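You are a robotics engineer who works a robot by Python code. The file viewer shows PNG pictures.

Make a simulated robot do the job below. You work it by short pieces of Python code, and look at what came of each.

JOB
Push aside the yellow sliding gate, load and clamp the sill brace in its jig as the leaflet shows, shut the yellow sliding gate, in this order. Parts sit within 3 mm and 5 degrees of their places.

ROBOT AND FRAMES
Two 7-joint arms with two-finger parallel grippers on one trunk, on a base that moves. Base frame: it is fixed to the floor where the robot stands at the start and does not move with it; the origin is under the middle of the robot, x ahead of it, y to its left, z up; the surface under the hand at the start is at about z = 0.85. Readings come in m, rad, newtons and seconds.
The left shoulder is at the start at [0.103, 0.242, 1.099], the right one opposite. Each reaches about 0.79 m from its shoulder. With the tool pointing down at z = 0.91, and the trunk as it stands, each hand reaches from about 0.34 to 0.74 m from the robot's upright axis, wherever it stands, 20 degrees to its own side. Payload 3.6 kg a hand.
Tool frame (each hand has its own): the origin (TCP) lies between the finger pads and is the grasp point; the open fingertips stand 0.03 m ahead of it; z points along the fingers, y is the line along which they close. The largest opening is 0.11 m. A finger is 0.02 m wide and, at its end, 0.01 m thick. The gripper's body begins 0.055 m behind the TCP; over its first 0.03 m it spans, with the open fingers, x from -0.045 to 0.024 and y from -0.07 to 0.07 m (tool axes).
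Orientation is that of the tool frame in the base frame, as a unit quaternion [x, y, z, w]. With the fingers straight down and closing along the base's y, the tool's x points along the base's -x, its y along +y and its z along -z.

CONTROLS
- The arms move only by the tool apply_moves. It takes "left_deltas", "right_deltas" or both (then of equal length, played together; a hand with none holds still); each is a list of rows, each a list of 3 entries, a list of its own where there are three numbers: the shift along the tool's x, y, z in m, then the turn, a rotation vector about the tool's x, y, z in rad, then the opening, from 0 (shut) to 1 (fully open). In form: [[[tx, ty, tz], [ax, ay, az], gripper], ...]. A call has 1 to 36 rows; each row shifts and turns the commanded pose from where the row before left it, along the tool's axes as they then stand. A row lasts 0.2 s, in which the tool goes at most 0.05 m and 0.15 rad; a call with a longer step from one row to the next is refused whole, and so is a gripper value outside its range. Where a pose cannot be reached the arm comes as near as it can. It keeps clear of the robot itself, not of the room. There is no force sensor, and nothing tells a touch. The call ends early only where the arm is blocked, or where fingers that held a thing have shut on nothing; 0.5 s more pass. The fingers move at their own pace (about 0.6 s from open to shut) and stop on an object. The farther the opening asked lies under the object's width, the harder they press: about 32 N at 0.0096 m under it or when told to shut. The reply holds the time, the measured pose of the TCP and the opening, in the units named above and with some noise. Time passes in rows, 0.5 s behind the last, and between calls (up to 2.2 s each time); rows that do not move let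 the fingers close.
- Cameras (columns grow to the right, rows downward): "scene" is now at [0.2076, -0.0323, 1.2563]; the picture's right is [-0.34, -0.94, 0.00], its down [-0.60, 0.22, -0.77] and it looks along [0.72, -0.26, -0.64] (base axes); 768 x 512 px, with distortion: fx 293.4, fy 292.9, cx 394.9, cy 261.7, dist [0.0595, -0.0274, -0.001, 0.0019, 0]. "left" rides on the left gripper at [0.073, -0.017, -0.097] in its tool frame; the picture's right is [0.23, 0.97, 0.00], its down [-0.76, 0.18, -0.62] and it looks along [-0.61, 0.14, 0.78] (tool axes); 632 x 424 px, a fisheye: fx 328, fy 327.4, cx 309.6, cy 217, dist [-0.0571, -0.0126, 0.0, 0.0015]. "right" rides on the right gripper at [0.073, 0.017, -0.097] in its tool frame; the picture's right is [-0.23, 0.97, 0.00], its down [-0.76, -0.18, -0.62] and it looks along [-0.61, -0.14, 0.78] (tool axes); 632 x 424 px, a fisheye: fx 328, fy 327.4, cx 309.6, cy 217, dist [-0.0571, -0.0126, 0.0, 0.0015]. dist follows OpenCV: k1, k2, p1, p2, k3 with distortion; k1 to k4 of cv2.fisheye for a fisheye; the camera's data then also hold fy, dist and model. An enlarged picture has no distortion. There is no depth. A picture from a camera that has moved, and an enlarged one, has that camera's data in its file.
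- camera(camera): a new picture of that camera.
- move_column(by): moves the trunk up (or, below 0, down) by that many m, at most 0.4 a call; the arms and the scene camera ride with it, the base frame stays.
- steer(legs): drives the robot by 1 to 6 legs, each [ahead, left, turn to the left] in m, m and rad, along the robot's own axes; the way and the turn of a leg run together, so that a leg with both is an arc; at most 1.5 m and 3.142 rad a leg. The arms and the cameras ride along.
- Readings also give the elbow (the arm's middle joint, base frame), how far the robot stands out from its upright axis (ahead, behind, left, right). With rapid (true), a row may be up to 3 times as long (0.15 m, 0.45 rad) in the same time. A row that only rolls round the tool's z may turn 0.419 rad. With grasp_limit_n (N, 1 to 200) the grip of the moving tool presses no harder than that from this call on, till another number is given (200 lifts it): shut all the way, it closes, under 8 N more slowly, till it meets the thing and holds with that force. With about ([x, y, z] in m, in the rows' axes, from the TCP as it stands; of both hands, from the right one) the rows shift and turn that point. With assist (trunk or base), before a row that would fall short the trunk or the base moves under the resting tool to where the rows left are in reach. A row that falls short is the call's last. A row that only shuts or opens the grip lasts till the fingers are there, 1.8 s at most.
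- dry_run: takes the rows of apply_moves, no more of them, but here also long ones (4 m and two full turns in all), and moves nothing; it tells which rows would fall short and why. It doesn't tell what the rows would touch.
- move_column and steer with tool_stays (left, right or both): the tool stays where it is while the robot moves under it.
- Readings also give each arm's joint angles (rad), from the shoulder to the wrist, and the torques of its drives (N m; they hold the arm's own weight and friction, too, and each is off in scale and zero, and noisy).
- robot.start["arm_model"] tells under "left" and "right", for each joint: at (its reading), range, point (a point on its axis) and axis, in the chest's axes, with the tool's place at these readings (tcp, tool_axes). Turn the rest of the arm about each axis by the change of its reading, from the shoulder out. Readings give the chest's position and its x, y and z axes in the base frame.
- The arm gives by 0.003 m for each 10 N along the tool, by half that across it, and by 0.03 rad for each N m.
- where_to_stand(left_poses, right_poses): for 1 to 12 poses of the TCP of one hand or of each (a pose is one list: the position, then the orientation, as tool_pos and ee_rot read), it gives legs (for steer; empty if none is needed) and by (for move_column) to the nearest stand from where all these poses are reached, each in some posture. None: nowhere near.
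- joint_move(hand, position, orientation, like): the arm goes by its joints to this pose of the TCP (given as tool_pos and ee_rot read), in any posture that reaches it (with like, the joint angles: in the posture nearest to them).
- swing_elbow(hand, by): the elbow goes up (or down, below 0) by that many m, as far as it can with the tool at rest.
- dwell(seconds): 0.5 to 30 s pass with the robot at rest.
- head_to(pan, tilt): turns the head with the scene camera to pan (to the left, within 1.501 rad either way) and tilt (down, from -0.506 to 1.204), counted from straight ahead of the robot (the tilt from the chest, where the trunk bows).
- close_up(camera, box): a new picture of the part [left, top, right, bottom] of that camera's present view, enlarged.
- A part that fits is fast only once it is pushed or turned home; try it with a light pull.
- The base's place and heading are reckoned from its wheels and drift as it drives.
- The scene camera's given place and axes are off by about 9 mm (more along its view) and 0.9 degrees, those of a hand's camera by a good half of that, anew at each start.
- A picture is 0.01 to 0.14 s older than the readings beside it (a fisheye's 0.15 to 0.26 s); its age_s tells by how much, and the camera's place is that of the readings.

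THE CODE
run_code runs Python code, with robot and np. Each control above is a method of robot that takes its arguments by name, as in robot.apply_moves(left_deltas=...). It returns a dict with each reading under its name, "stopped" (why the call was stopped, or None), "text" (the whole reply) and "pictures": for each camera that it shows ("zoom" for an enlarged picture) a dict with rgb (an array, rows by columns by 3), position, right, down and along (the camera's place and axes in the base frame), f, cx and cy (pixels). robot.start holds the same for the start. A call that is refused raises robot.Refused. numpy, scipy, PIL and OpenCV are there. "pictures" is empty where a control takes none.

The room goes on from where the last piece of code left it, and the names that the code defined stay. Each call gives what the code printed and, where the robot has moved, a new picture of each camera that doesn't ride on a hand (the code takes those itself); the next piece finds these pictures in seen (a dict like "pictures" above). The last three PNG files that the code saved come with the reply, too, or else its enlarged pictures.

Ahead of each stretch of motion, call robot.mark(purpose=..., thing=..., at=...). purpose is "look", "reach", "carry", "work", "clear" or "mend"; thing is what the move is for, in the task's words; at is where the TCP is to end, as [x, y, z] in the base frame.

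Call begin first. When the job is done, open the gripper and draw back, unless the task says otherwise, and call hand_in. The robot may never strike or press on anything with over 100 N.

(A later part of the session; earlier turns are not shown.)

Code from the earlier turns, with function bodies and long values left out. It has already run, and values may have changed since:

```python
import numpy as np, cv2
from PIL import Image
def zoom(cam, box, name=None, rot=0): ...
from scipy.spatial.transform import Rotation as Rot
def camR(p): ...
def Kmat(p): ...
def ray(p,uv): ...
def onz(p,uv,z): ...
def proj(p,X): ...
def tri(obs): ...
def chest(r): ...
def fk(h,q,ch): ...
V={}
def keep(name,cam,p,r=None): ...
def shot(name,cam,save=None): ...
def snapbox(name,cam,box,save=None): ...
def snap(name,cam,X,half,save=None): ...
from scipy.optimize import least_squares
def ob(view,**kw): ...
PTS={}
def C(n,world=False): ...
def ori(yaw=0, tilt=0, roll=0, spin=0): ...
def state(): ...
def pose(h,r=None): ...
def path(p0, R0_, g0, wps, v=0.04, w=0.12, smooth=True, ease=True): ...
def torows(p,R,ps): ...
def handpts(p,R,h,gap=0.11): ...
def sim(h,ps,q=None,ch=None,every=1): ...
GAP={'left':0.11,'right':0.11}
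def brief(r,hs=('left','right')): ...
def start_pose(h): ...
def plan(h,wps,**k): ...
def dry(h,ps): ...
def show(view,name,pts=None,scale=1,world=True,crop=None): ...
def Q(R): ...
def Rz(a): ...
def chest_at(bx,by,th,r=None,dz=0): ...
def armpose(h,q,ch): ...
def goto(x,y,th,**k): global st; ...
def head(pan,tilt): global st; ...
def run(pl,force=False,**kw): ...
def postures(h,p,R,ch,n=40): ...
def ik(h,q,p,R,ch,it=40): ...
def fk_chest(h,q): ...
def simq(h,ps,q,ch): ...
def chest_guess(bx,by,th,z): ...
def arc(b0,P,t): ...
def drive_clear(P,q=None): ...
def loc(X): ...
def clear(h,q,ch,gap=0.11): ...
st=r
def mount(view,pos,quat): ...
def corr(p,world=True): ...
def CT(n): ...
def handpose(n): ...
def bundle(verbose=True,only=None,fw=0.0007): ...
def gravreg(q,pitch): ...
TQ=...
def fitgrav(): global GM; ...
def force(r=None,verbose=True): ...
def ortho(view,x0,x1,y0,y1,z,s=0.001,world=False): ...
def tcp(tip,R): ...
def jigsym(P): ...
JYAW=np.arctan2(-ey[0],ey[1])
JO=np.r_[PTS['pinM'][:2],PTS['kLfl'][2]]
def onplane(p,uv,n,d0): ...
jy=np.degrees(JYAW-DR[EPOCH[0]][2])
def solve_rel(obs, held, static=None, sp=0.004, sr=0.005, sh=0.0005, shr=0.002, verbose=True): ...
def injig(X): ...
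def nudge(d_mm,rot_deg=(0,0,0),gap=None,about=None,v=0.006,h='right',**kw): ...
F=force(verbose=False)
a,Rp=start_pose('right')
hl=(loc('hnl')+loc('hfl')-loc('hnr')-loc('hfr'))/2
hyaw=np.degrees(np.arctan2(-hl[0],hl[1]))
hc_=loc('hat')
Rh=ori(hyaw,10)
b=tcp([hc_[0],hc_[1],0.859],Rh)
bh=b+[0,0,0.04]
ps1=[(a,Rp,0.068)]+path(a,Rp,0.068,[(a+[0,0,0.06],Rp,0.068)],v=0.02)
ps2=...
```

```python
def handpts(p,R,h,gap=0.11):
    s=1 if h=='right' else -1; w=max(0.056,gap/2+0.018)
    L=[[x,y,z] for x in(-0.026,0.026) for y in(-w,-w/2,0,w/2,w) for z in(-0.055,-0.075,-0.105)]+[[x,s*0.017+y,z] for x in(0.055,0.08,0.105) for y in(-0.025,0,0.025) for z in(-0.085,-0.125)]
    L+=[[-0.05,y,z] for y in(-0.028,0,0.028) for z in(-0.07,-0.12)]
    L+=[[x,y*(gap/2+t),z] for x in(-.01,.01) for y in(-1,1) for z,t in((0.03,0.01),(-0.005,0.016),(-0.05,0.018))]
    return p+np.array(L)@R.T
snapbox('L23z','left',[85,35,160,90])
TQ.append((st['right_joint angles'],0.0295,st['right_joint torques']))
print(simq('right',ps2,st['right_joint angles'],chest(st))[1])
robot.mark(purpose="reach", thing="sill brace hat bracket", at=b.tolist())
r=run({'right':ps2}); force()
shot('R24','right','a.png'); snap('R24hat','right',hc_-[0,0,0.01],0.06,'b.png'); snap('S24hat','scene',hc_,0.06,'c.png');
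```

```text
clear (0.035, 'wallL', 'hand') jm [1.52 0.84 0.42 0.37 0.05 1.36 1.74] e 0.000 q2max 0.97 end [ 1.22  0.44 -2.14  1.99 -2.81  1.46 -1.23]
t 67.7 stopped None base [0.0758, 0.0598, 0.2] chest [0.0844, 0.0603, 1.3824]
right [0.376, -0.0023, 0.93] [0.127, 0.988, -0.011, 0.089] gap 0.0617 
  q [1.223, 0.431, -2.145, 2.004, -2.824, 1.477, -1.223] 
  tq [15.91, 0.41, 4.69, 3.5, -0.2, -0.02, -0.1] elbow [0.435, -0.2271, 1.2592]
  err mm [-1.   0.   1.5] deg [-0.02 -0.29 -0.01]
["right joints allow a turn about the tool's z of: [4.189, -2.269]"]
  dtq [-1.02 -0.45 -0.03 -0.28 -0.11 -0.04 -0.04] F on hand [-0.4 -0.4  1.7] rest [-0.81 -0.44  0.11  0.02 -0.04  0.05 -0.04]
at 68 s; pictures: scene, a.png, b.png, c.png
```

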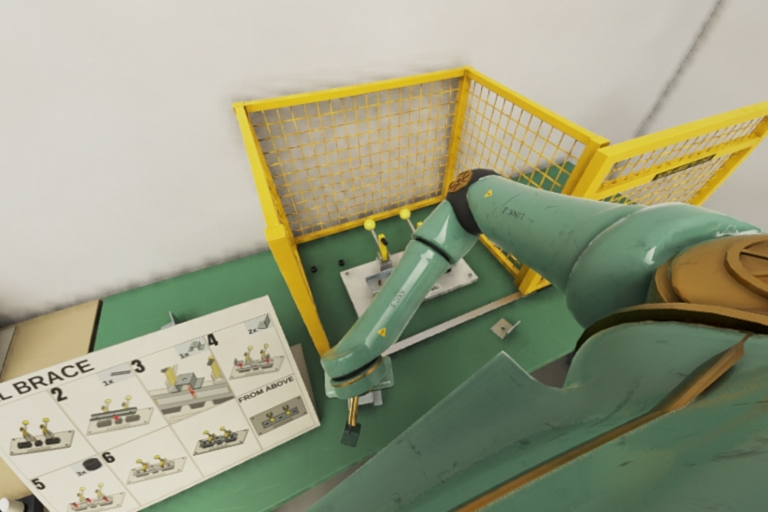

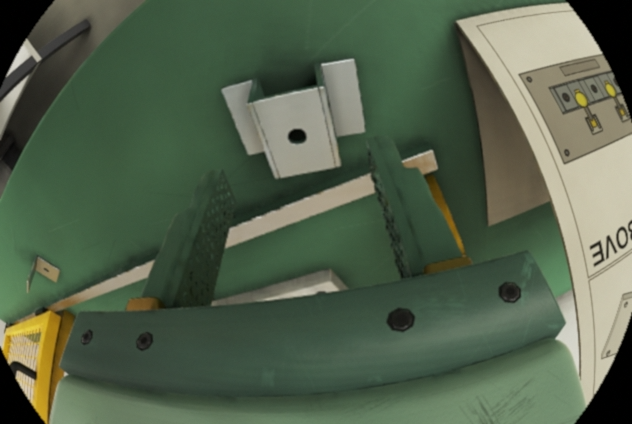

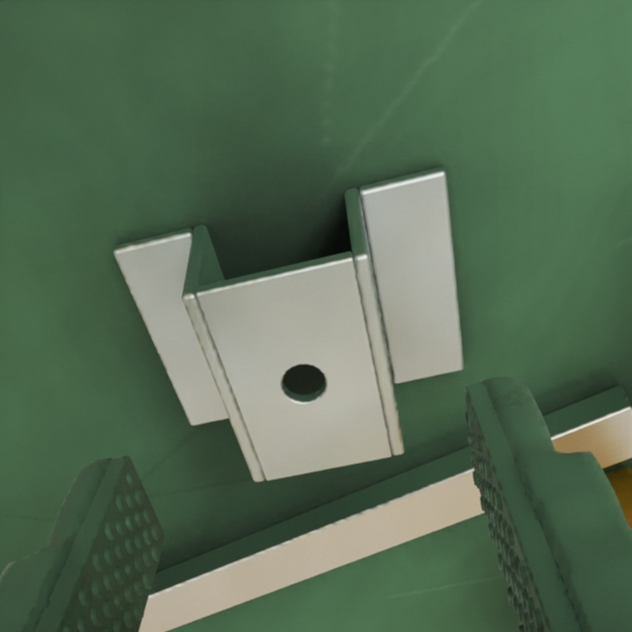

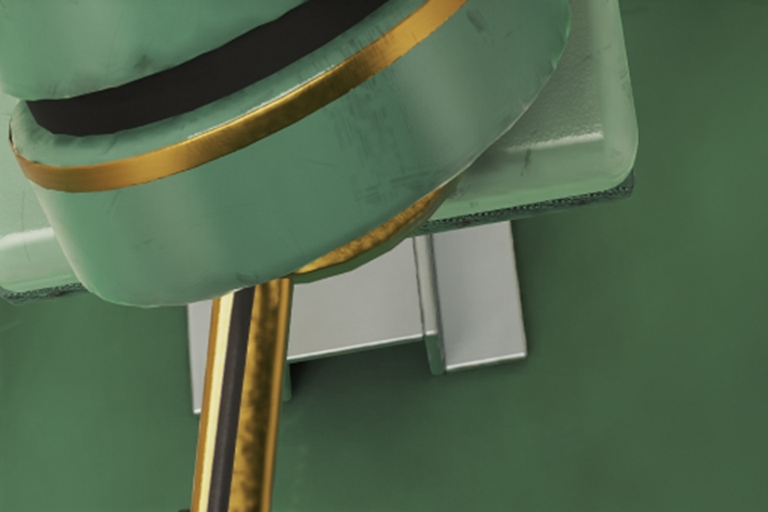

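```python
def CH(n,pr=None):   # right camera view placed by the TCP reading
    p,R=pr or pose('right'); c=dict(CT(n)); c['position']=p+R@c['position']
    for k in ('right','down','along'): c[k]=R@c[k]
    return c
def fit_part(obs,model,p0,yaw0,tiltsd=0.002,zprior=None,verbose=True):
    D=[(c['position'],ray(c,uv)[1],c['f'],model[k],k) for c,o in obs for k,uv in o.items()]
    def RR(x): return cv2.Rodrigues(np.array([x[4],x[5],0.]))[0]@Rz(x[3])
    def res(x,rep=False):
        out=[x[4:6]/tiltsd]
        if zprior: out.append([(x[2]-zprior[0])/zprior[1]])
        for o,d,f,X,k in D:
            e=x[:3]+RR(x)@X-o; L=np.linalg.norm(e); e=e-L*d
            if rep: print(f'{k}:{np.linalg.norm(e)*1000:.2f}',end=' ')
            out.append(e/np.hypot(L/f,0.00015))
        return np.concatenate(out)
    s=least_squares(res,np.r_[p0,np.radians(yaw0),0,0],x_scale=0.001,loss='soft_l1',f_scale=2)
    if verbose: res(s.x,True); print('\n pos',s.x[:3],'yaw,tilts',np.degrees(s.x[3:]).round(2),'sd mm',(1000*np.sqrt(np.diag(np.linalg.inv(s.jac.T@s.jac)))[:3]).round(2))
    return s.x[:3],RR(s.x),np.degrees(s.x[3])
HAT={'hat':[0,0,0.0305]}
for a_,sx in (('n',-1),('f',1)):
    for b_,sy in (('l',1),('r',-1)):
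        HAT['h'+a_+b_]=[sx*0.0239,sy*0.0358,0.003]; HAT['t'+a_+b_]=[sx*0.0239,sy*0.0179,0.0305]
HAT={k:np.array(v) for k,v in HAT.items()}
o=dict(hat=(304,383),hnr=(114,250),hfr=(191,426),hnl=(445,172),hfl=(463,370),tnr=(183,296),tfr=(254,482),tnl=(367,254),tfl=(404,453))
hp_,hR_,hy_=fit_part([(CH('R24hat'),o)],HAT,hc_-[0,0,0.03],hyaw)
```

```text
hat:0.03 hnr:0.12 hfr:0.38 hnl:0.07 hfl:0.29 tnr:0.31 tfr:0.01 tnl:0.41 tfl:0.06 
 pos [ 0.38   -0.0025  0.8454] yaw,tilts [-15.27   0.    -0.07] sd mm [0.26 0.16 0.44]
at 68 s; pictures: none, as the robot has not moved
```

```python
Rh=ori(hy_,10); b=tcp([hp_[0]+0.0015,hp_[1]-0.0004,0.8575],Rh)
ps=plan('right',[(b,Rh,0.058)],v=0.012)
r=run({'right':ps}); F=force()
snapbox('R25hat','right',[190,70,410,290],'a.png')
if np.linalg.norm(pose('right')[0]-b)<0.004:
    r=run({'right':[(b,Rh,0)]}); force()
    snapbox('R26hat','right',[190,70,410,290],'b.png')
```

```text
t 68.9 stopped None base [0.0758, 0.0598, 0.2] chest [0.0844, 0.0605, 1.3824]
right [0.3746, -0.0022, 0.8876] [0.132, 0.987, -0.013, 0.089] gap 0.0585 
  q [1.129, 0.403, -2.157, 1.871, -2.854, 1.398, -1.208] 
  tq [15.74, 0.39, 4.72, 3.34, -0.23, -0.03, -0.04] elbow [0.4215, -0.2225, 1.2349]
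  err mm [-1.9 -0.7  0.6] deg [-0.2  -0.28  0.03]
["right joints allow a turn about the tool's z of: [4.189, -2.269]"]
  dtq [-0.79 -0.4   0.29 -0.52 -0.14 -0.06  0.02] F on hand [-0.7 -0.5  1.5] rest [-0.82 -0.41  0.28 -0.14 -0.    0.04  0.02]
t 70.5 stopped None base [0.0758, 0.0598, 0.2] chest [0.0843, 0.0605, 1.3825]
right [0.3745, -0.0017, 0.8876] [0.131, 0.987, -0.014, 0.088] gap 0.0352 
  q [1.129, 0.401, -2.155, 1.871, -2.852, 1.398, -1.21] 
  tq [13.79, -0.45, 4.26, 2.18, -0.1, -0.23, -0.06] elbow [0.4227, -0.2202, 1.2332]
  err mm [-2.  -0.2  0.6] deg [-0.31 -0.15  0.13]
["right joints allow a turn about the tool's z of: [4.189, -2.269]"]
  dtq [-2.75 -1.22 -0.19 -1.68 -0.01 -0.26  0.  ] F on hand [-0.8 -1.3  7.8] rest [-1.29 -1.23  0.74 -0.59  0.06  0.08  0.  ]
at 71 s; pictures: scene, a.png, b.png
```

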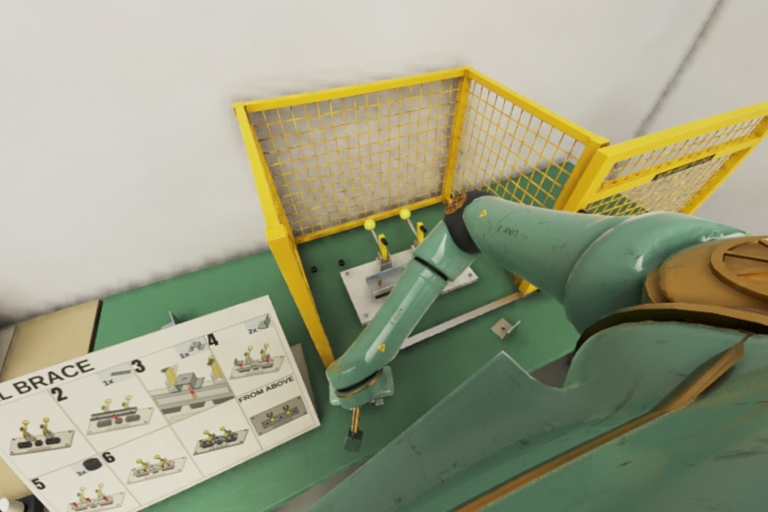

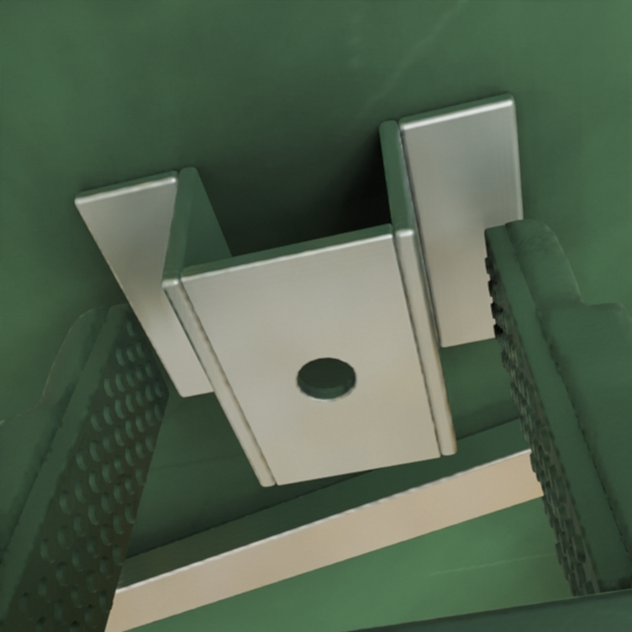

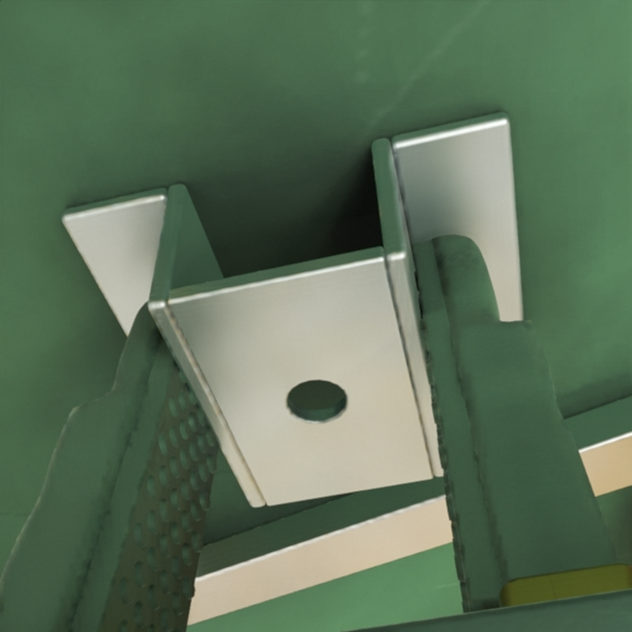

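```python
snapbox('R26b','right',[190,70,410,290])
gr=lambda n: cv2.cvtColor(V[n]['rgb'],cv2.COLOR_RGB2GRAY).astype(np.float32)
print(cv2.phaseCorrelate(gr('R26hat')[0:110,280:500],gr('R26b')[0:110,280:500]), V['R26b']['age_s'],V['R26hat']['age_s'],V['R25hat']['age_s'],V['R24']['age_s'],V['R19']['age_s'],V['R19z']['age_s'])
print(handpose('R25hat')[0],handpose('R26hat')[0],handpose('R26b')[0])
o25=dict(hat=(326.5,379),hnr=(75,200),hfr=(182,397),hnl=(514,100),tnr=(163,283),tfr=(262,487),tnl=(413,231),tfl=(456,453))
fit_part([(CH('R25hat'),o25)],HAT,hp_,hy_)
o26=dict(hat=(317,401.5),hnr=(62,216),hnl=(509,119),tnr=(148,305),tfr=(252,507),tnl=(404,254))
fit_part([(CH('R26hat'),o26)],HAT,hp_,hy_)
def enh(im):
    a=im.astype(np.float32)[...,1]; a=cv2.GaussianBlur(a,(0,0),1.2)-cv2.GaussianBlur(a,(0,0),10); return np.clip(128+a*15,0,255).astype(np.uint8)
Image.fromarray(np.vstack([enh(V[n]['rgb'][:200]) for n in('R25hat','R26hat','R26b')])).save('a.png')
```

```text
((0.5073979250827563, 0.025008933350051166), 0.9857051741988571) 0.238 0.238 0.24 0.225 0.241 0.241
[ 0.3744 -0.0024  0.888 ] [ 0.3742 -0.0019  0.8881] [ 0.3742 -0.0019  0.8881]
hat:0.06 hnr:0.12 hfr:0.30 hnl:0.14 tnr:0.36 tfr:0.09 tnl:0.25 tfl:0.17 
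 pos [ 0.3799 -0.0019  0.8428] yaw,tilts [-15.12  -0.03  -0.04] sd mm [0.24 0.16 0.3 ]
hat:0.18 hnr:0.09 hnl:0.16 tnr:0.20 tfr:0.12 tnl:0.35 
 pos [ 0.3797 -0.0036  0.8469] yaw,tilts [-15.46   0.02  -0.03] sd mm [0.25 0.19 0.34]
at 71 s; pictures: a.png
```

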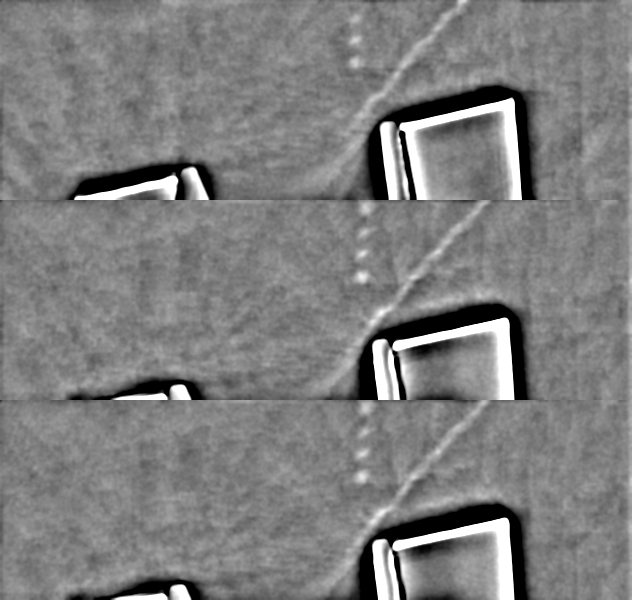

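```python
hp_,hR_,hy_=fit_part([(CH('R26hat'),o26)],HAT,hp_,hy_,verbose=False)
p,R=pose('right'); TH=(R.T@(hp_-p),R.T@hR_); print(TH[0])
def place_pose(T,X,yaw):   # hand pose that puts the held part's origin at X, level, with this yaw
    R=Rz(np.radians(yaw))@T[1].T; return np.array(X)-R@T[0],R
OFF=np.array([0.005,-0.003,-0.002])
c,Rh2=place_pose(TH,loc(JO)+[0,0,0.052+0.007-0.0275]-OFF,jy)
ps=plan('right',[(b+[0,0,0.05],Rh,0),([0.43,-0.09,1.0],ori(-11,10),0),(c+[-0.04,0.0,0.06],Rh2,0),(c+[0,0,0.04],Rh2,0)],v=0.03)
ps+=path(ps[-1][0],Rh2,0,[(c,Rh2,0)],v=0.012)
print(simq('right',ps,st['right_joint angles'],chest(st))[1])
robot.mark(purpose="carry", thing="sill brace hat bracket", at=(c-[0,0,0.0285]).tolist())
r=run({'right':ps}); force()
snapbox('R27a','right',[150,30,450,300])
def settle():
    global st
    st=robot.dwell(seconds=0.5); print('  settled',st['right_tool_pos'],st['right_ee_rot'])
settle()
snapbox('R28hat','right',[150,30,450,300],'a.png'); print(cv2.phaseCorrelate(gr('R27a')[0:150],gr('R28hat')[0:150]))
snapbox('S28z','scene',[355,222,475,302],'b.png'); snapbox('L28z','left',[85,35,160,90],'c.png');
```

```text
[ 0.0018 -0.0003  0.041 ]
clear (0.035, 'leafLow', 'hand') jm [1.3  0.82 0.31 0.34 0.03 1.41 0.53] e 0.000 q2max 1.06 end [ 1.49  0.92 -2.21  1.49 -2.01  0.85 -2.44]
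t 75.0 stopped None base [0.0758, 0.0598, 0.2] chest [0.0846, 0.0603, 1.3823]
right [0.6013, -0.2272, 0.9641] [-0.008, 0.996, -0.001, 0.089] gap 0.0352 
  q [1.438, 0.946, -2.115, 1.506, -2.066, 0.902, -2.459] 
  tq [20.22, 2.45, 5.87, 0.18, -0.19, -0.05, -0.06] elbow [0.3911, -0.3687, 1.3351]
  err mm [-0.7 -0.  -0.3] deg [ 0.1  -0.    0.25]
["right joints allow a turn about the tool's z of: [6.109, -0.698]"]
  dtq [ 1.76 -0.06  0.17 -0.02 -0.11  0.08  0.  ] F on hand [ 0.5  0.7 -3. ] rest [ 0.72 -0.51 -0.3   0.17 -0.04  0.01  0.  ]
  settled [0.6014, -0.2267, 0.9644] [-0.008, 0.996, -0.001, 0.089]
((1.5877920420538771, 3.7159230864159127), 0.8589546362559001)
at 75 s; pictures: scene, a.png, b.png, c.png
```

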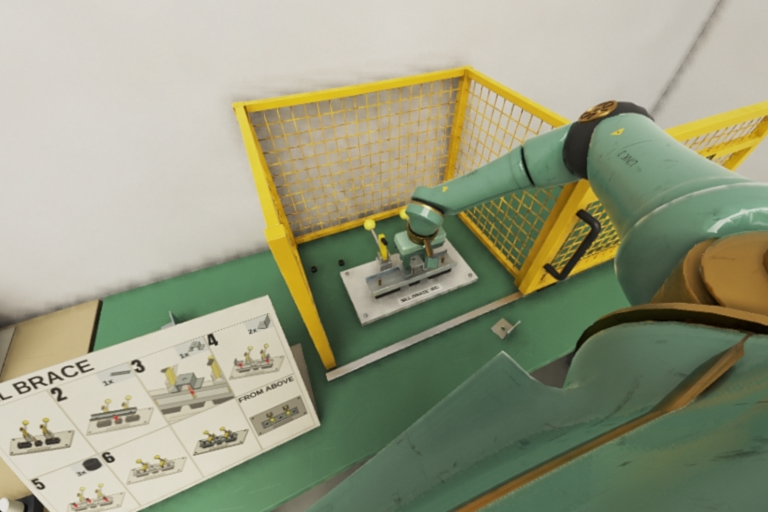

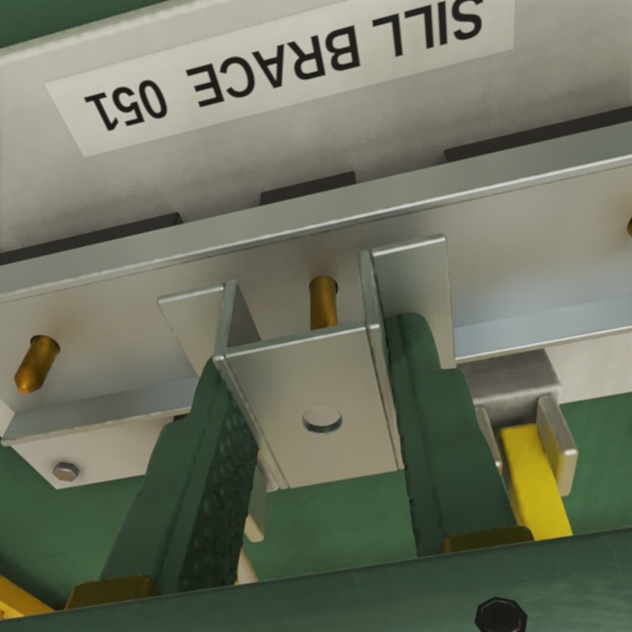

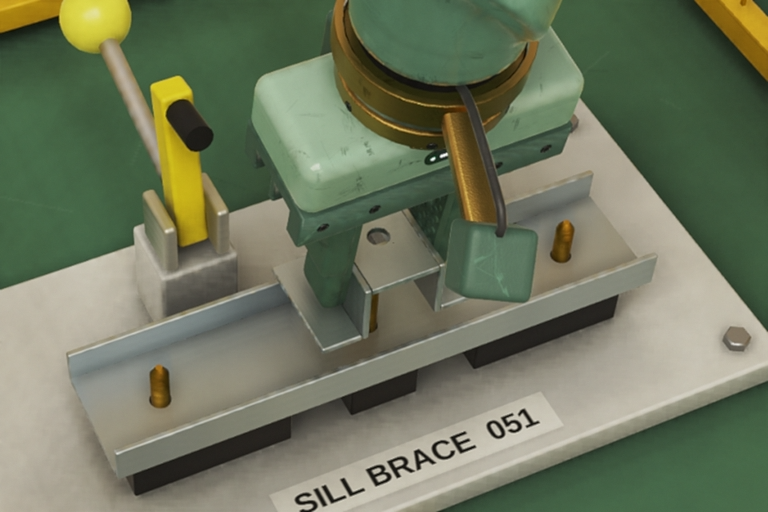

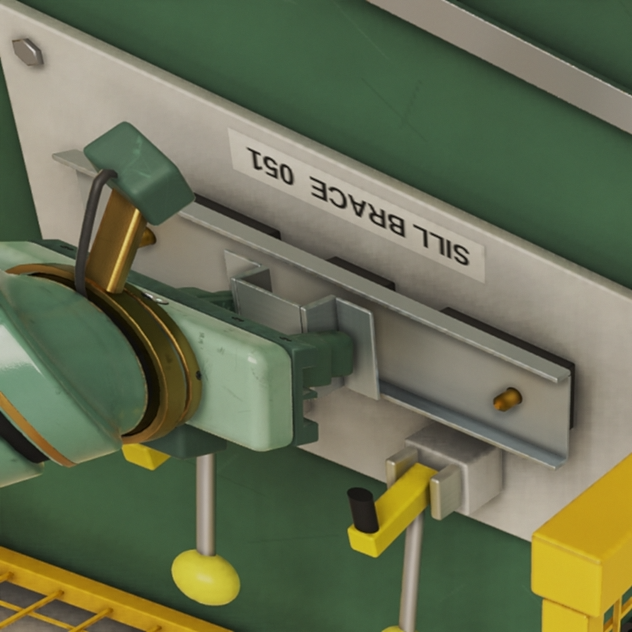

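```python
def sheet(names,save,cols=3,size=None):
    ims=[V[n]['rgb'] for n in names]; Image.fromarray(np.hstack(ims)).save(save)
snap('R28pl','right',loc('pinL')-OFF-[0,0,0.008],0.035,'a.png'); snap('R28pr','right',loc('pinR')-OFF-[0,0,0.008],0.035,'b.png'); snapbox('R28m','right',[190,70,410,290],'c.png');
```

```text
at 75 s; pictures: a.png, b.png, c.png
```

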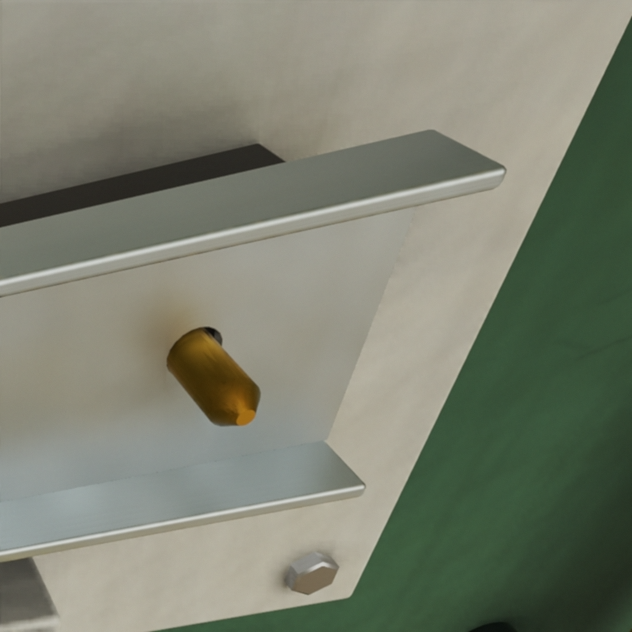

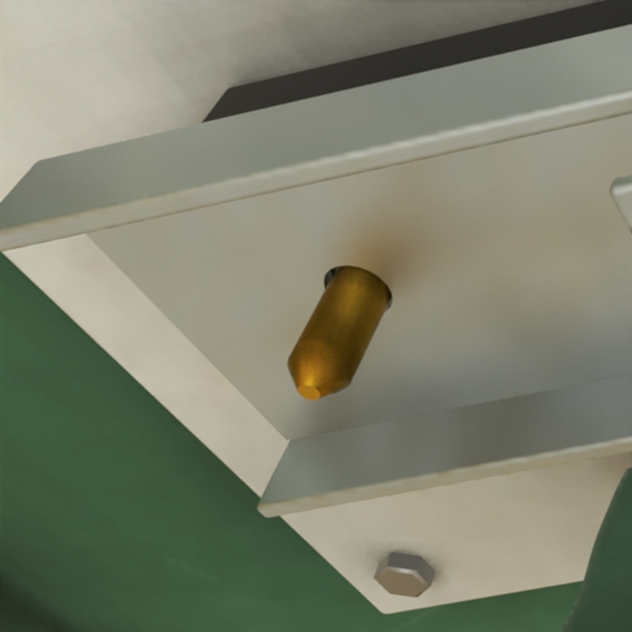

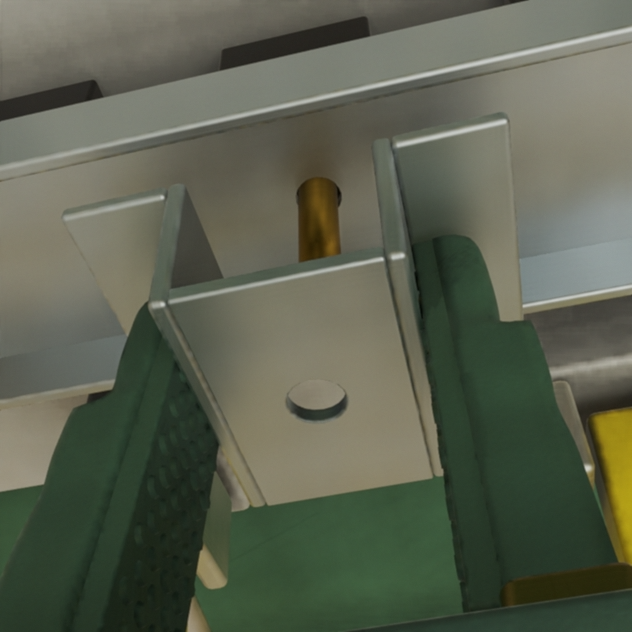

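```python
def jigpt(X): return loc(JO+Rz(JYAW)@np.array(X,float))
def statics():
    return {'pinLc':jigpt([0,0.0958,0.0248]),'pinRc':jigpt([0,-0.0958,0.0248]),'pinMc':jigpt([0,0,0.0516]),'pinMb':jigpt([-0.004,0,0.003]),'pinLb':jigpt([-0.004,0.0958,0.003]),'pinRb':jigpt([-0.004,-0.0958,0.003])}
heldH={k:TH[0]+TH[1]@v for k,v in HAT.items()}
o28={'R28pl':dict(pinLc=(244.5,417),bBL=(315,579),cBL=(351,597)),'R28pr':dict(pinRc=(309.5,393),bBR=(402,582),cBR=(384,615)),
'R28m':dict(o26,pinMb=(318.5,178)),
'S28z':dict(hat=(378,236),hfl=(273,268),hnl=(324,350),pinL=(159.5,366),pinR=(566,221),bFR=(737.5,336.5),tnl=(369,289))}
p_,R_,H=solve_rel(o28,heldH,statics())
for k in ['hat','hnl','hnr','hfl','hfr']: print(k,injig(H[k]))
p_,R_,H2=solve_rel({k:v for k,v in o28.items() if k[0]=='R'},heldH,statics()); print(injig(H2['hat']))
```

```text
R28pl.pinLc:0.4 R28pl.bBL:0.4 R28pl.cBL:0.4 R28pr.pinRc:0.4 R28pr.bBR:0.1 R28pr.cBR:0.2 R28m.hat:0.2 R28m.hnr:0.1 R28m.hnl:0.1 R28m.tnr:0.2 R28m.tfr:0.1 R28m.tnl:0.3 R28m.pinMb:0.8 S28z.hat:0.5 S28z.hfl:0.2 S28z.hnl:0.3 S28z.pinL:0.2 S28z.pinR:0.2 S28z.bFR:0.5 S28z.tnl:1.2 
hand true-reading mm [ 3.5 -4.9 -1.8] deg [0.12 0.16 0.29] in hand [-0.  0. -0.] [-0.06 -0.   -0.02] sd [0.32 0.31 0.39]
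hat [-2.2 -1.3 62.2]
hnl [-26.5  34.3  34.9]
hnr [-25.8 -37.3  34.6]
hfl [21.3 34.8 34.8]
hfr [ 22.  -36.8  34.4]
R28pl.pinLc:0.4 R28pl.bBL:0.5 R28pl.cBL:0.2 R28pr.pinRc:0.3 R28pr.bBR:0.2 R28pr.cBR:0.2 R28m.hat:0.2 R28m.hnr:0.1 R28m.hnl:0.1 R28m.tnr:0.2 R28m.tfr:0.1 R28m.tnl:0.4 R28m.pinMb:0.9 
hand true-reading mm [ 3.3 -4.9 -2. ] deg [0.1  0.06 0.26] in hand [-0.  0. -0.] [-0.04 -0.03  0.01] sd [0.35 0.42 0.41]
[-2.3 -1.3 62. ]
at 75 s; pictures: none, as the robot has not moved
```

```python
def steps(ds,rot_deg=(0,0,0),about=None,v=0.004,h='right'):
    p,R=start_pose(h); Rn=Rot.from_rotvec(np.radians(rot_deg)).as_matrix()@R; ab=np.array([0,0,0.03]) if about is None else np.array(about)
    pn=p+R@ab-Rn@ab; w=[]
    for d in ds: pn=pn+np.array(d)/1000; w.append((pn,Rn,GAP[h]))
    r=run({h:plan(h,w,v=v)}); return force()
F=steps([[2.0,1.3,-4],[0,0,-12]],(0,0,-0.5))
snapbox('R29m','right',[190,70,410,290],'a.png'); snapbox('S29z','scene',[355,222,475,302],'b.png');
```

```text
t 76.9 stopped None base [0.0758, 0.0598, 0.2] chest [0.0845, 0.0606, 1.3823]
right [0.602, -0.2275, 0.9493] [-0.004, 0.996, -0.001, 0.09] gap 0.0352 
  q [1.396, 0.918, -2.107, 1.456, -2.056, 0.871, -2.45] 
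  tq [19.46, 3.39, 5.27, -0.87, -0.24, 0.07, -0.05] elbow [0.3972, -0.3598, 1.3243]
  err mm [-2.  -1.7  0.9] deg [ 0.14 -0.12  0.29]
["right joints allow a turn about the tool's z of: [6.109, -0.698]"]
  dtq [ 0.79  0.43 -0.23 -1.02 -0.16  0.2   0.01] F on hand [-0.1  1.9 -1.4] rest [ 0.33 -0.63 -0.08 -0.28  0.04  0.01  0.01]
at 77 s; pictures: scene, a.png, b.png
```

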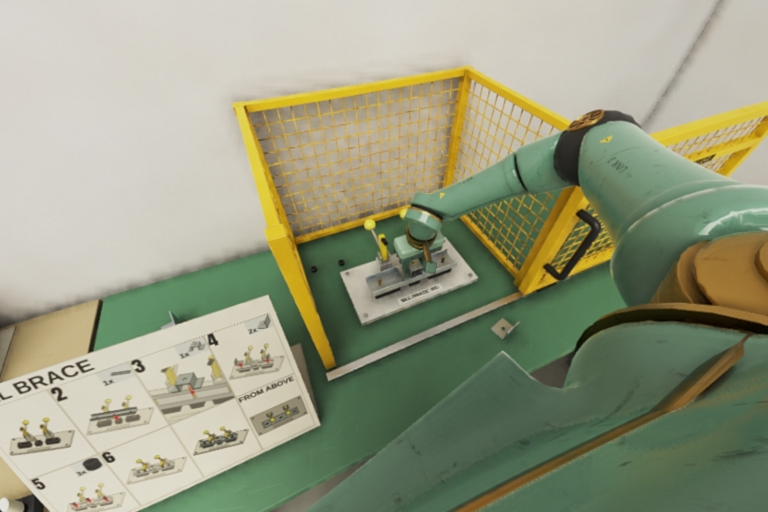

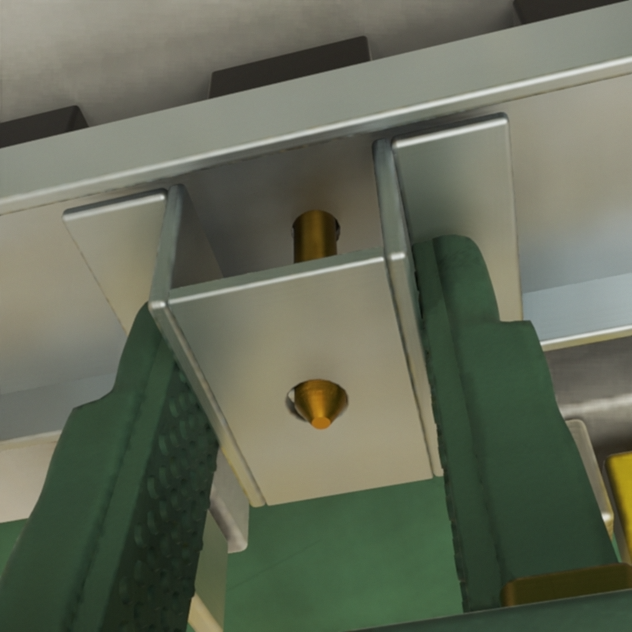

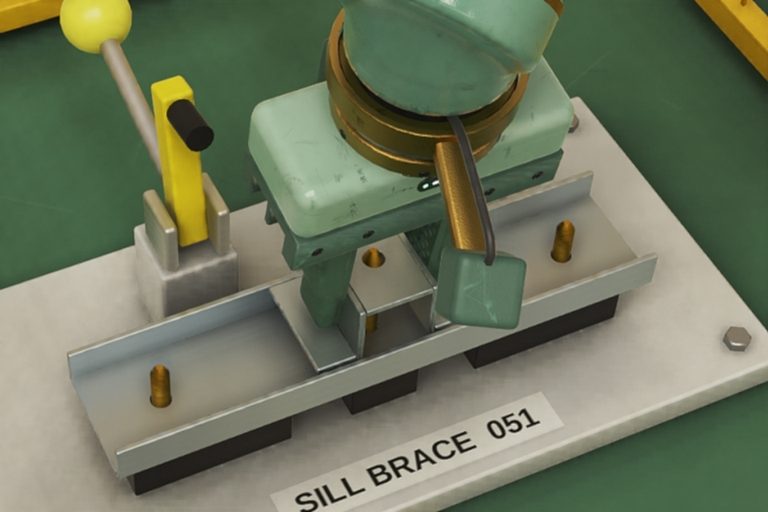

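```python
F=steps([[0,0.3,-15]])
snapbox('R30m','right',[190,70,410,290],'a.png'); snapbox('S30z','scene',[355,222,475,302],'b.png');
```

```text
t 78.1 stopped None base [0.0758, 0.0598, 0.198] chest [0.0843, 0.0603, 1.3817]
right [0.6017, -0.2264, 0.9366] [-0.004, 0.996, -0.002, 0.09] gap 0.0352 
  q [1.361, 0.895, -2.101, 1.417, -2.046, 0.845, -2.449] 
  tq [15.73, 2.09, 4.62, 0.4, 0.04, -0.22, -0.07] elbow [0.399, -0.3552, 1.3191]
  err mm [-2.3 -0.9  3.2] deg [ 0.02 -0.12  0.28]
["right joints allow a turn about the tool's z of: [6.109, -0.698]"]
  dtq [-3.07 -1.22 -0.71  0.28  0.11 -0.1  -0.01] F on hand [-1.  -1.3  6.7] rest [-0.72 -0.25  0.34 -0.06 -0.02  0.04 -0.01]
at 78 s; pictures: scene, a.png, b.png
```

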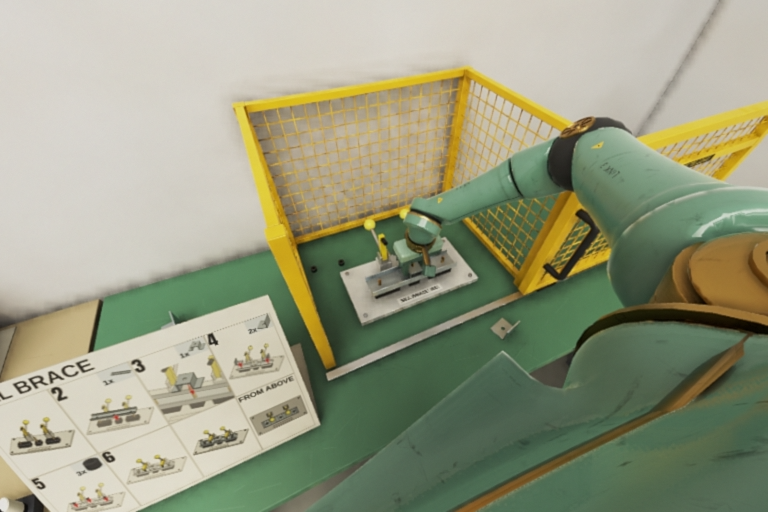

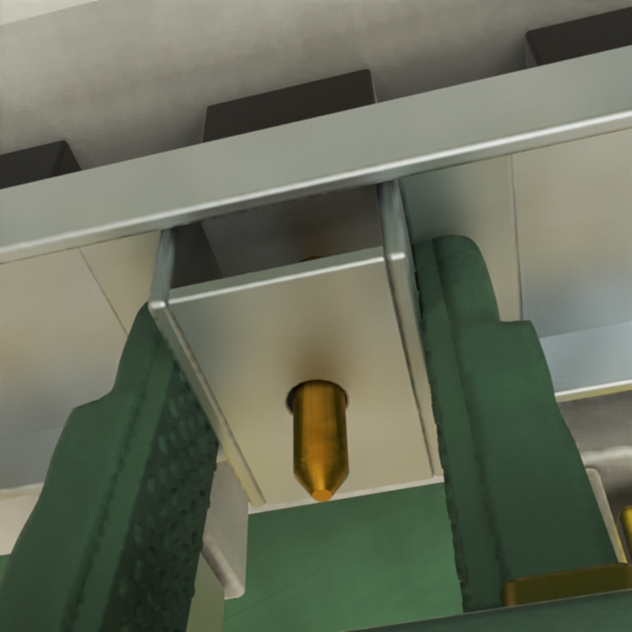

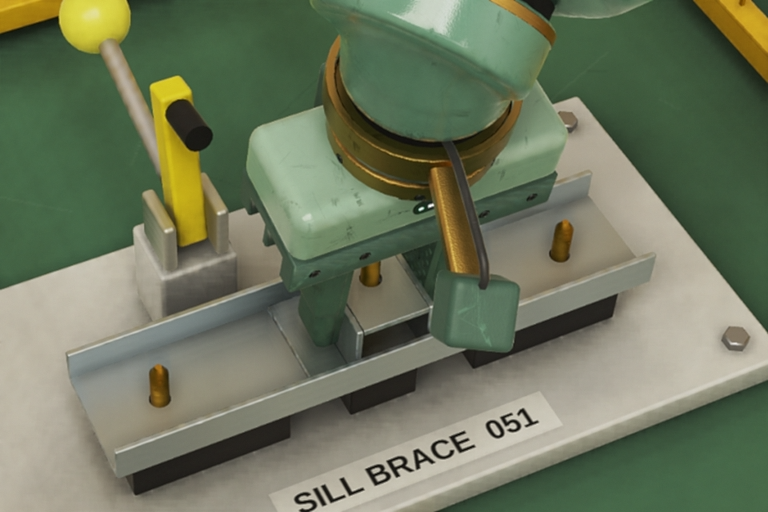

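```python
def angframe(h,tn,tf,bs):
    e=PTS[tf]-PTS[tn]; e[2]=0; e/=np.linalg.norm(e); n=np.array([-e[1],e[0],0])
    if n@(PTS[h]-PTS[tn])<0: n=-n
    y=np.arctan2(n[1],n[0]); print(np.degrees(y),{k:(Rz(-y)@(PTS[k]-PTS[h])).round(4).tolist() for k in [tn,tf]+bs}); return np.degrees(y)
ay1=angframe('ang','atn','atf',['abl','abf']); ay2=angframe('a2h','a2tn','a2tf',['a2bn','a2bf'])
ANG={'h':[0,0,0.003],'bl':[0.0205,0.024,0.003],'br':[0.0205,-0.024,0.003],'tl':[-0.0188,0.0232,0.039],'tr':[-0.0188,-0.0232,0.039]}; ANG={k:np.array(v) for k,v in ANG.items()}
a1=loc('ang')-[0.003,-0.002,0]; Ra=ori(ay1-90,5); d=tcp(a1+Rz(np.radians(ay1))@[-0.0188,0,0.023],Ra); dh=d+[0,0,0.04]
c,Rh2=start_pose('right')
ps1=[(c+[0,0,0.002],Rh2,0.048)]+path(c+[0,0,0.002],Rh2,0.048,[(c+[0,0,0.05],Rh2,0.048)],v=0.02)
ps2=path(ps1[-1][0],Rh2,0.048,[([0.53,-0.26,1.0],ori(-25,8),0.045),([0.40,-0.345,0.97],ori(-65,6),0.04),(dh+[0,0,0.015],Ra,0.04),(dh,Ra,0.04)],v=0.03,w=0.11)
sim('right',ps1+ps2,every=3); dry('right',ps1+ps2+[(d,Ra,0.04)])
```

```text
15.241232472046223 {'atn': [-0.0188, 0.0234, 0.0367], 'atf': [-0.0188, -0.0229, 0.0381], 'abl': [0.0195, 0.0243, -0.0001], 'abf': [0.02, -0.0239, -0.0001]}
104.93931730847274 {'a2tn': [-0.0185, 0.0234, 0.0361], 'a2tf': [-0.0185, -0.0235, 0.0361], 'a2bn': [0.0201, 0.024, -0.0001], 'a2bf': [0.0199, -0.0241, 0.0]}
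0 [ 0.604 -0.226  0.935] [ 1.36  0.89 -2.1   1.4  -2.04  0.85 -2.45] 0.0 el [ 0.4  -0.35  1.32] (0.069, 'gate', 'upper')
3 [ 0.604 -0.226  0.975] [ 1.46  0.95 -2.11  1.51 -2.06  0.94 -2.47] 0.0 el [ 0.39 -0.37  1.34] (0.068, 'gate', 'upper')
6 [ 0.577 -0.238  0.989] [ 1.5   1.04 -2.13  1.65 -2.14  1.01 -2.28] 0.0 el [ 0.37 -0.39  1.35] (0.065, 'gate', 'upper')
9 [ 0.523 -0.265  0.997] [ 1.52  1.2  -2.14  1.85 -2.28  1.11 -1.95] 0.0 el [ 0.34 -0.42  1.35] (0.06, 'gate', 'fore')
12 [ 0.465 -0.303  0.985] [ 1.46  1.37 -2.16  1.97 -2.38  1.12 -1.64] 0.0 el [ 0.29 -0.45  1.35] (0.063, 'gate', 'fore')
15 [ 0.406 -0.342  0.971] [ 1.39  1.53 -2.19  2.04 -2.44  1.06 -1.36] 0.0 el [ 0.24 -0.47  1.36] (0.07, 'handle', 'fore')
18 [ 0.368 -0.379  0.941] [ 1.32  1.58 -2.26  1.97 -2.42  0.88 -1.16] 0.0 el [ 0.23 -0.48  1.36] (0.046, 'handle', 'fore')
every row is in reach
at 78 s; pictures: scene
```

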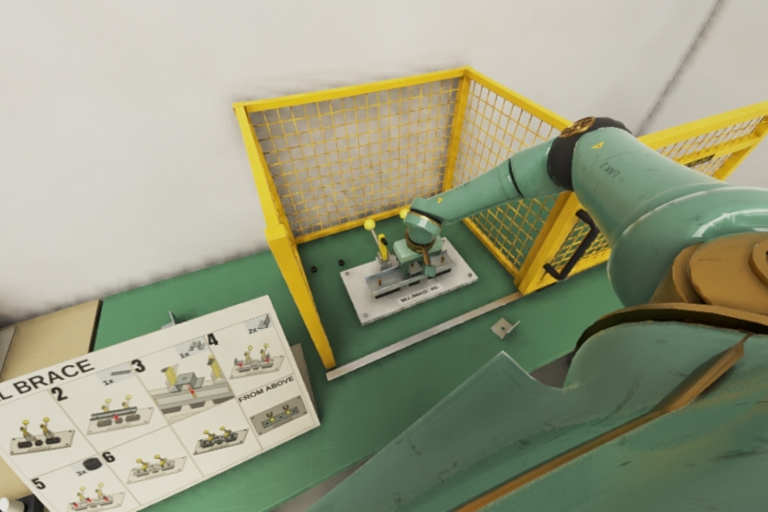

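```python
ANG['bl'][0]=ANG['br'][0]=0.020; ANG['tl'][0]=ANG['tr'][0]=-0.0185; ANG['tl'][2]=ANG['tr'][2]=0.0395
robot.mark(purpose="clear", thing="sill brace hat bracket", at=ps1[-1][0].tolist())
r=run({'right':ps1}); snapbox('R31m','right',[190,0,410,220],'c.png')
robot.mark(purpose="reach", thing="sill brace angle bracket", at=d.tolist())
r=run({'right':ps2+[ps2[-1]]}); force()
shot('R32','right'); snap('R32ang','right',a1+[0,0,0.02],0.06,'a.png'); snapbox('S32z','scene',[355,222,475,302],'b.png');
```

```text
t 79.5 stopped None base [0.0758, 0.0598, 0.2] chest [0.084, 0.0593, 1.3823]
right [0.6011, -0.2256, 0.9853] [-0.004, 0.996, -0.002, 0.09] gap 0.0484 
  q [1.489, 0.972, -2.112, 1.559, -2.075, 0.962, -2.466] 
  tq [19.76, 1.19, 5.87, 0.36, 0.0, -0.02, -0.09] elbow [0.3917, -0.3778, 1.3435]
  err mm [-2.9 -0.1  1.9] deg [ 0.02 -0.12  0.28]
["right joints allow a turn about the tool's z of: [6.109, -0.524]"]
t 82.7 stopped None base [0.0758, 0.0598, 0.2] chest [0.0844, 0.0593, 1.3823]
right [0.366, -0.3788, 0.9407] [0.605, 0.795, -0.028, 0.035] gap 0.0391 
  q [1.241, 1.581, -2.185, 1.977, -2.435, 0.881, -1.154] 
  tq [4.5, 6.4, 3.75, 1.39, -0.19, -0.01, -0.04] elbow [0.225, -0.48, 1.3589]
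  err mm [-2.1 -0.1  0. ] deg [-0.16  0.08  0.21]
["right joints allow a turn about the tool's z of: [4.189, -1.745]"]
  dtq [-1.6  -0.16  0.09 -0.53 -0.15 -0.02  0.02] F on hand [-0.7  0.8  2.7] rest [-1.38 -0.11  0.31  0.08 -0.02  0.01  0.02]
at 83 s; pictures: scene, c.png, a.png, b.png
```

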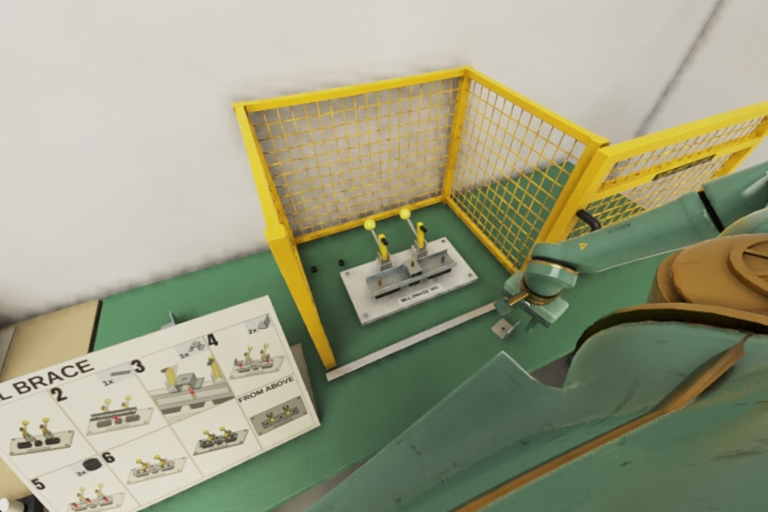

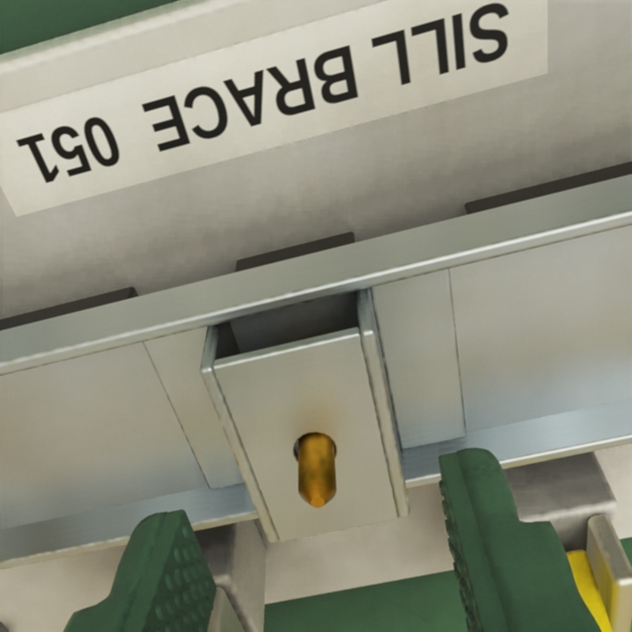

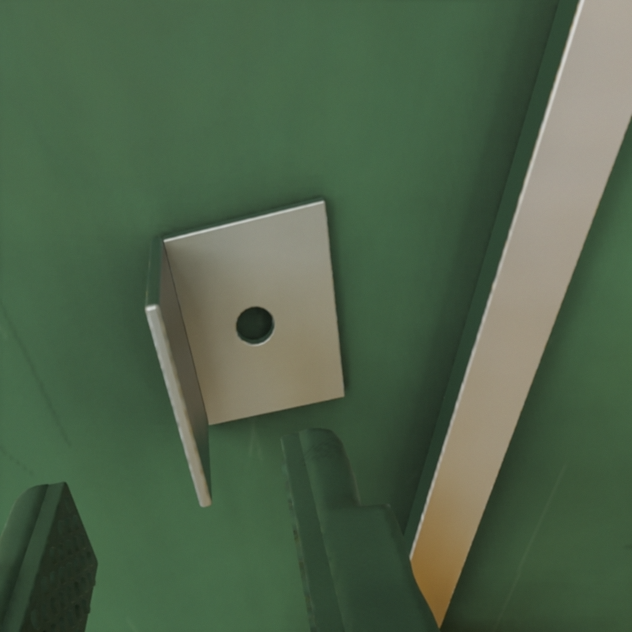

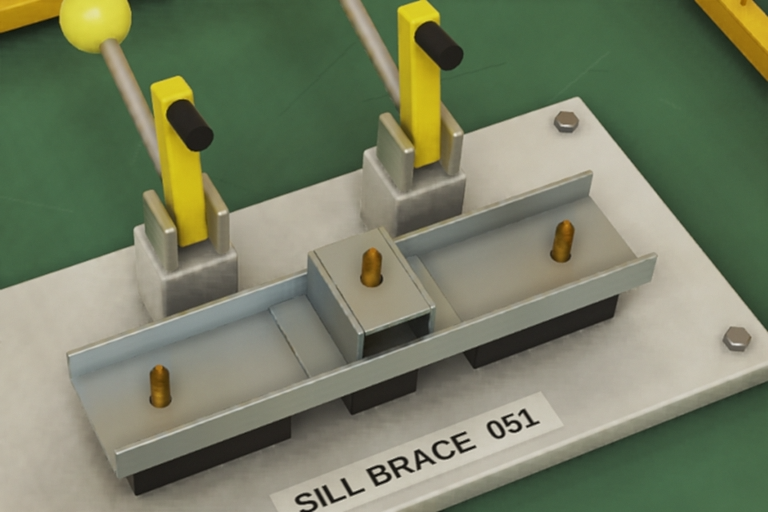

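```python
TQ.append((st['right_joint angles'],0.0295,st['right_joint torques'])); fitgrav()
o=dict(h=(255,325.5),bl=(325,201),br=(344,397),tl=(152,309),tr=(206,504))
ap,aR,ay=fit_part([(CH('R32ang'),o)],ANG,a1,ay1)
def bias():
    p,R=pose('right'); c,Rc_=start_pose('right'); return p-c, R@Rc_.T
bp,bR=bias()
Ra=ori(ay-90,5); d=tcp(ap+aR@[-0.0185,0,0.0235],Ra)-bp*[1,1,0]; Ra=bR.T@Ra
r=run({'right':plan('right',[(d,Ra,0.025)],v=0.012)}); F=force()
assert np.linalg.norm(pose('right')[0]-d-bp)<0.004
r=run({'right':[(d,Ra,0)]}); force()
snapbox('R33ang','right',[190,70,410,290],'a.png');
```

```text
h:0.13 bl:0.10 br:0.28 tl:0.13 tr:0.29 
 pos [ 0.3837 -0.3728  0.845 ] yaw,tilts [15.09 -0.01  0.03] sd mm [0.16 0.39 0.81]
t 84.2 stopped None base [0.0758, 0.0598, 0.2] chest [0.084, 0.0592, 1.3823]
right [0.3656, -0.3742, 0.9004] [0.606, 0.794, -0.028, 0.035] gap 0.0265 
  q [1.145, 1.442, -2.217, 1.861, -2.471, 0.745, -0.972] 
  tq [7.24, 8.3, 3.19, 1.8, -0.07, 0.03, -0.1] elbow [0.2585, -0.4656, 1.3386]
  err mm [-1.7  0.8  2. ] deg [-0.33  0.16  0.41]
["right joints allow a turn about the tool's z of: [4.014, -2.094]"]
  dtq [-0.06  0.45  0.3   0.31 -0.04 -0.03 -0.04] F on hand [-0.  -0.2 -1.9] rest [-0.41  0.34 -0.    0.13 -0.04 -0.01 -0.04]
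t 84.7 stopped None base [0.0758, 0.0598, 0.2] chest [0.084, 0.0592, 1.3823]
right [0.3657, -0.3747, 0.9002] [0.607, 0.794, -0.024, 0.033] gap 0.0019 
  q [1.143, 1.445, -2.217, 1.859, -2.464, 0.731, -0.974] 
  tq [6.15, 7.75, 2.93, 1.35, -0.05, 0.05, -0.04] elbow [0.2582, -0.4638, 1.337]
  err mm [-1.6  0.3  1.8] deg [0.18 0.06 0.33]
["right joints allow a turn about the tool's z of: [4.014, -2.094]"]
  dtq [-1.09 -0.15  0.05 -0.12 -0.02 -0.    0.02] F on hand [-0.1  0.1  1.6] rest [-0.87 -0.01  0.23  0.04 -0.01  0.01  0.02]
at 85 s; pictures: scene, a.png
```

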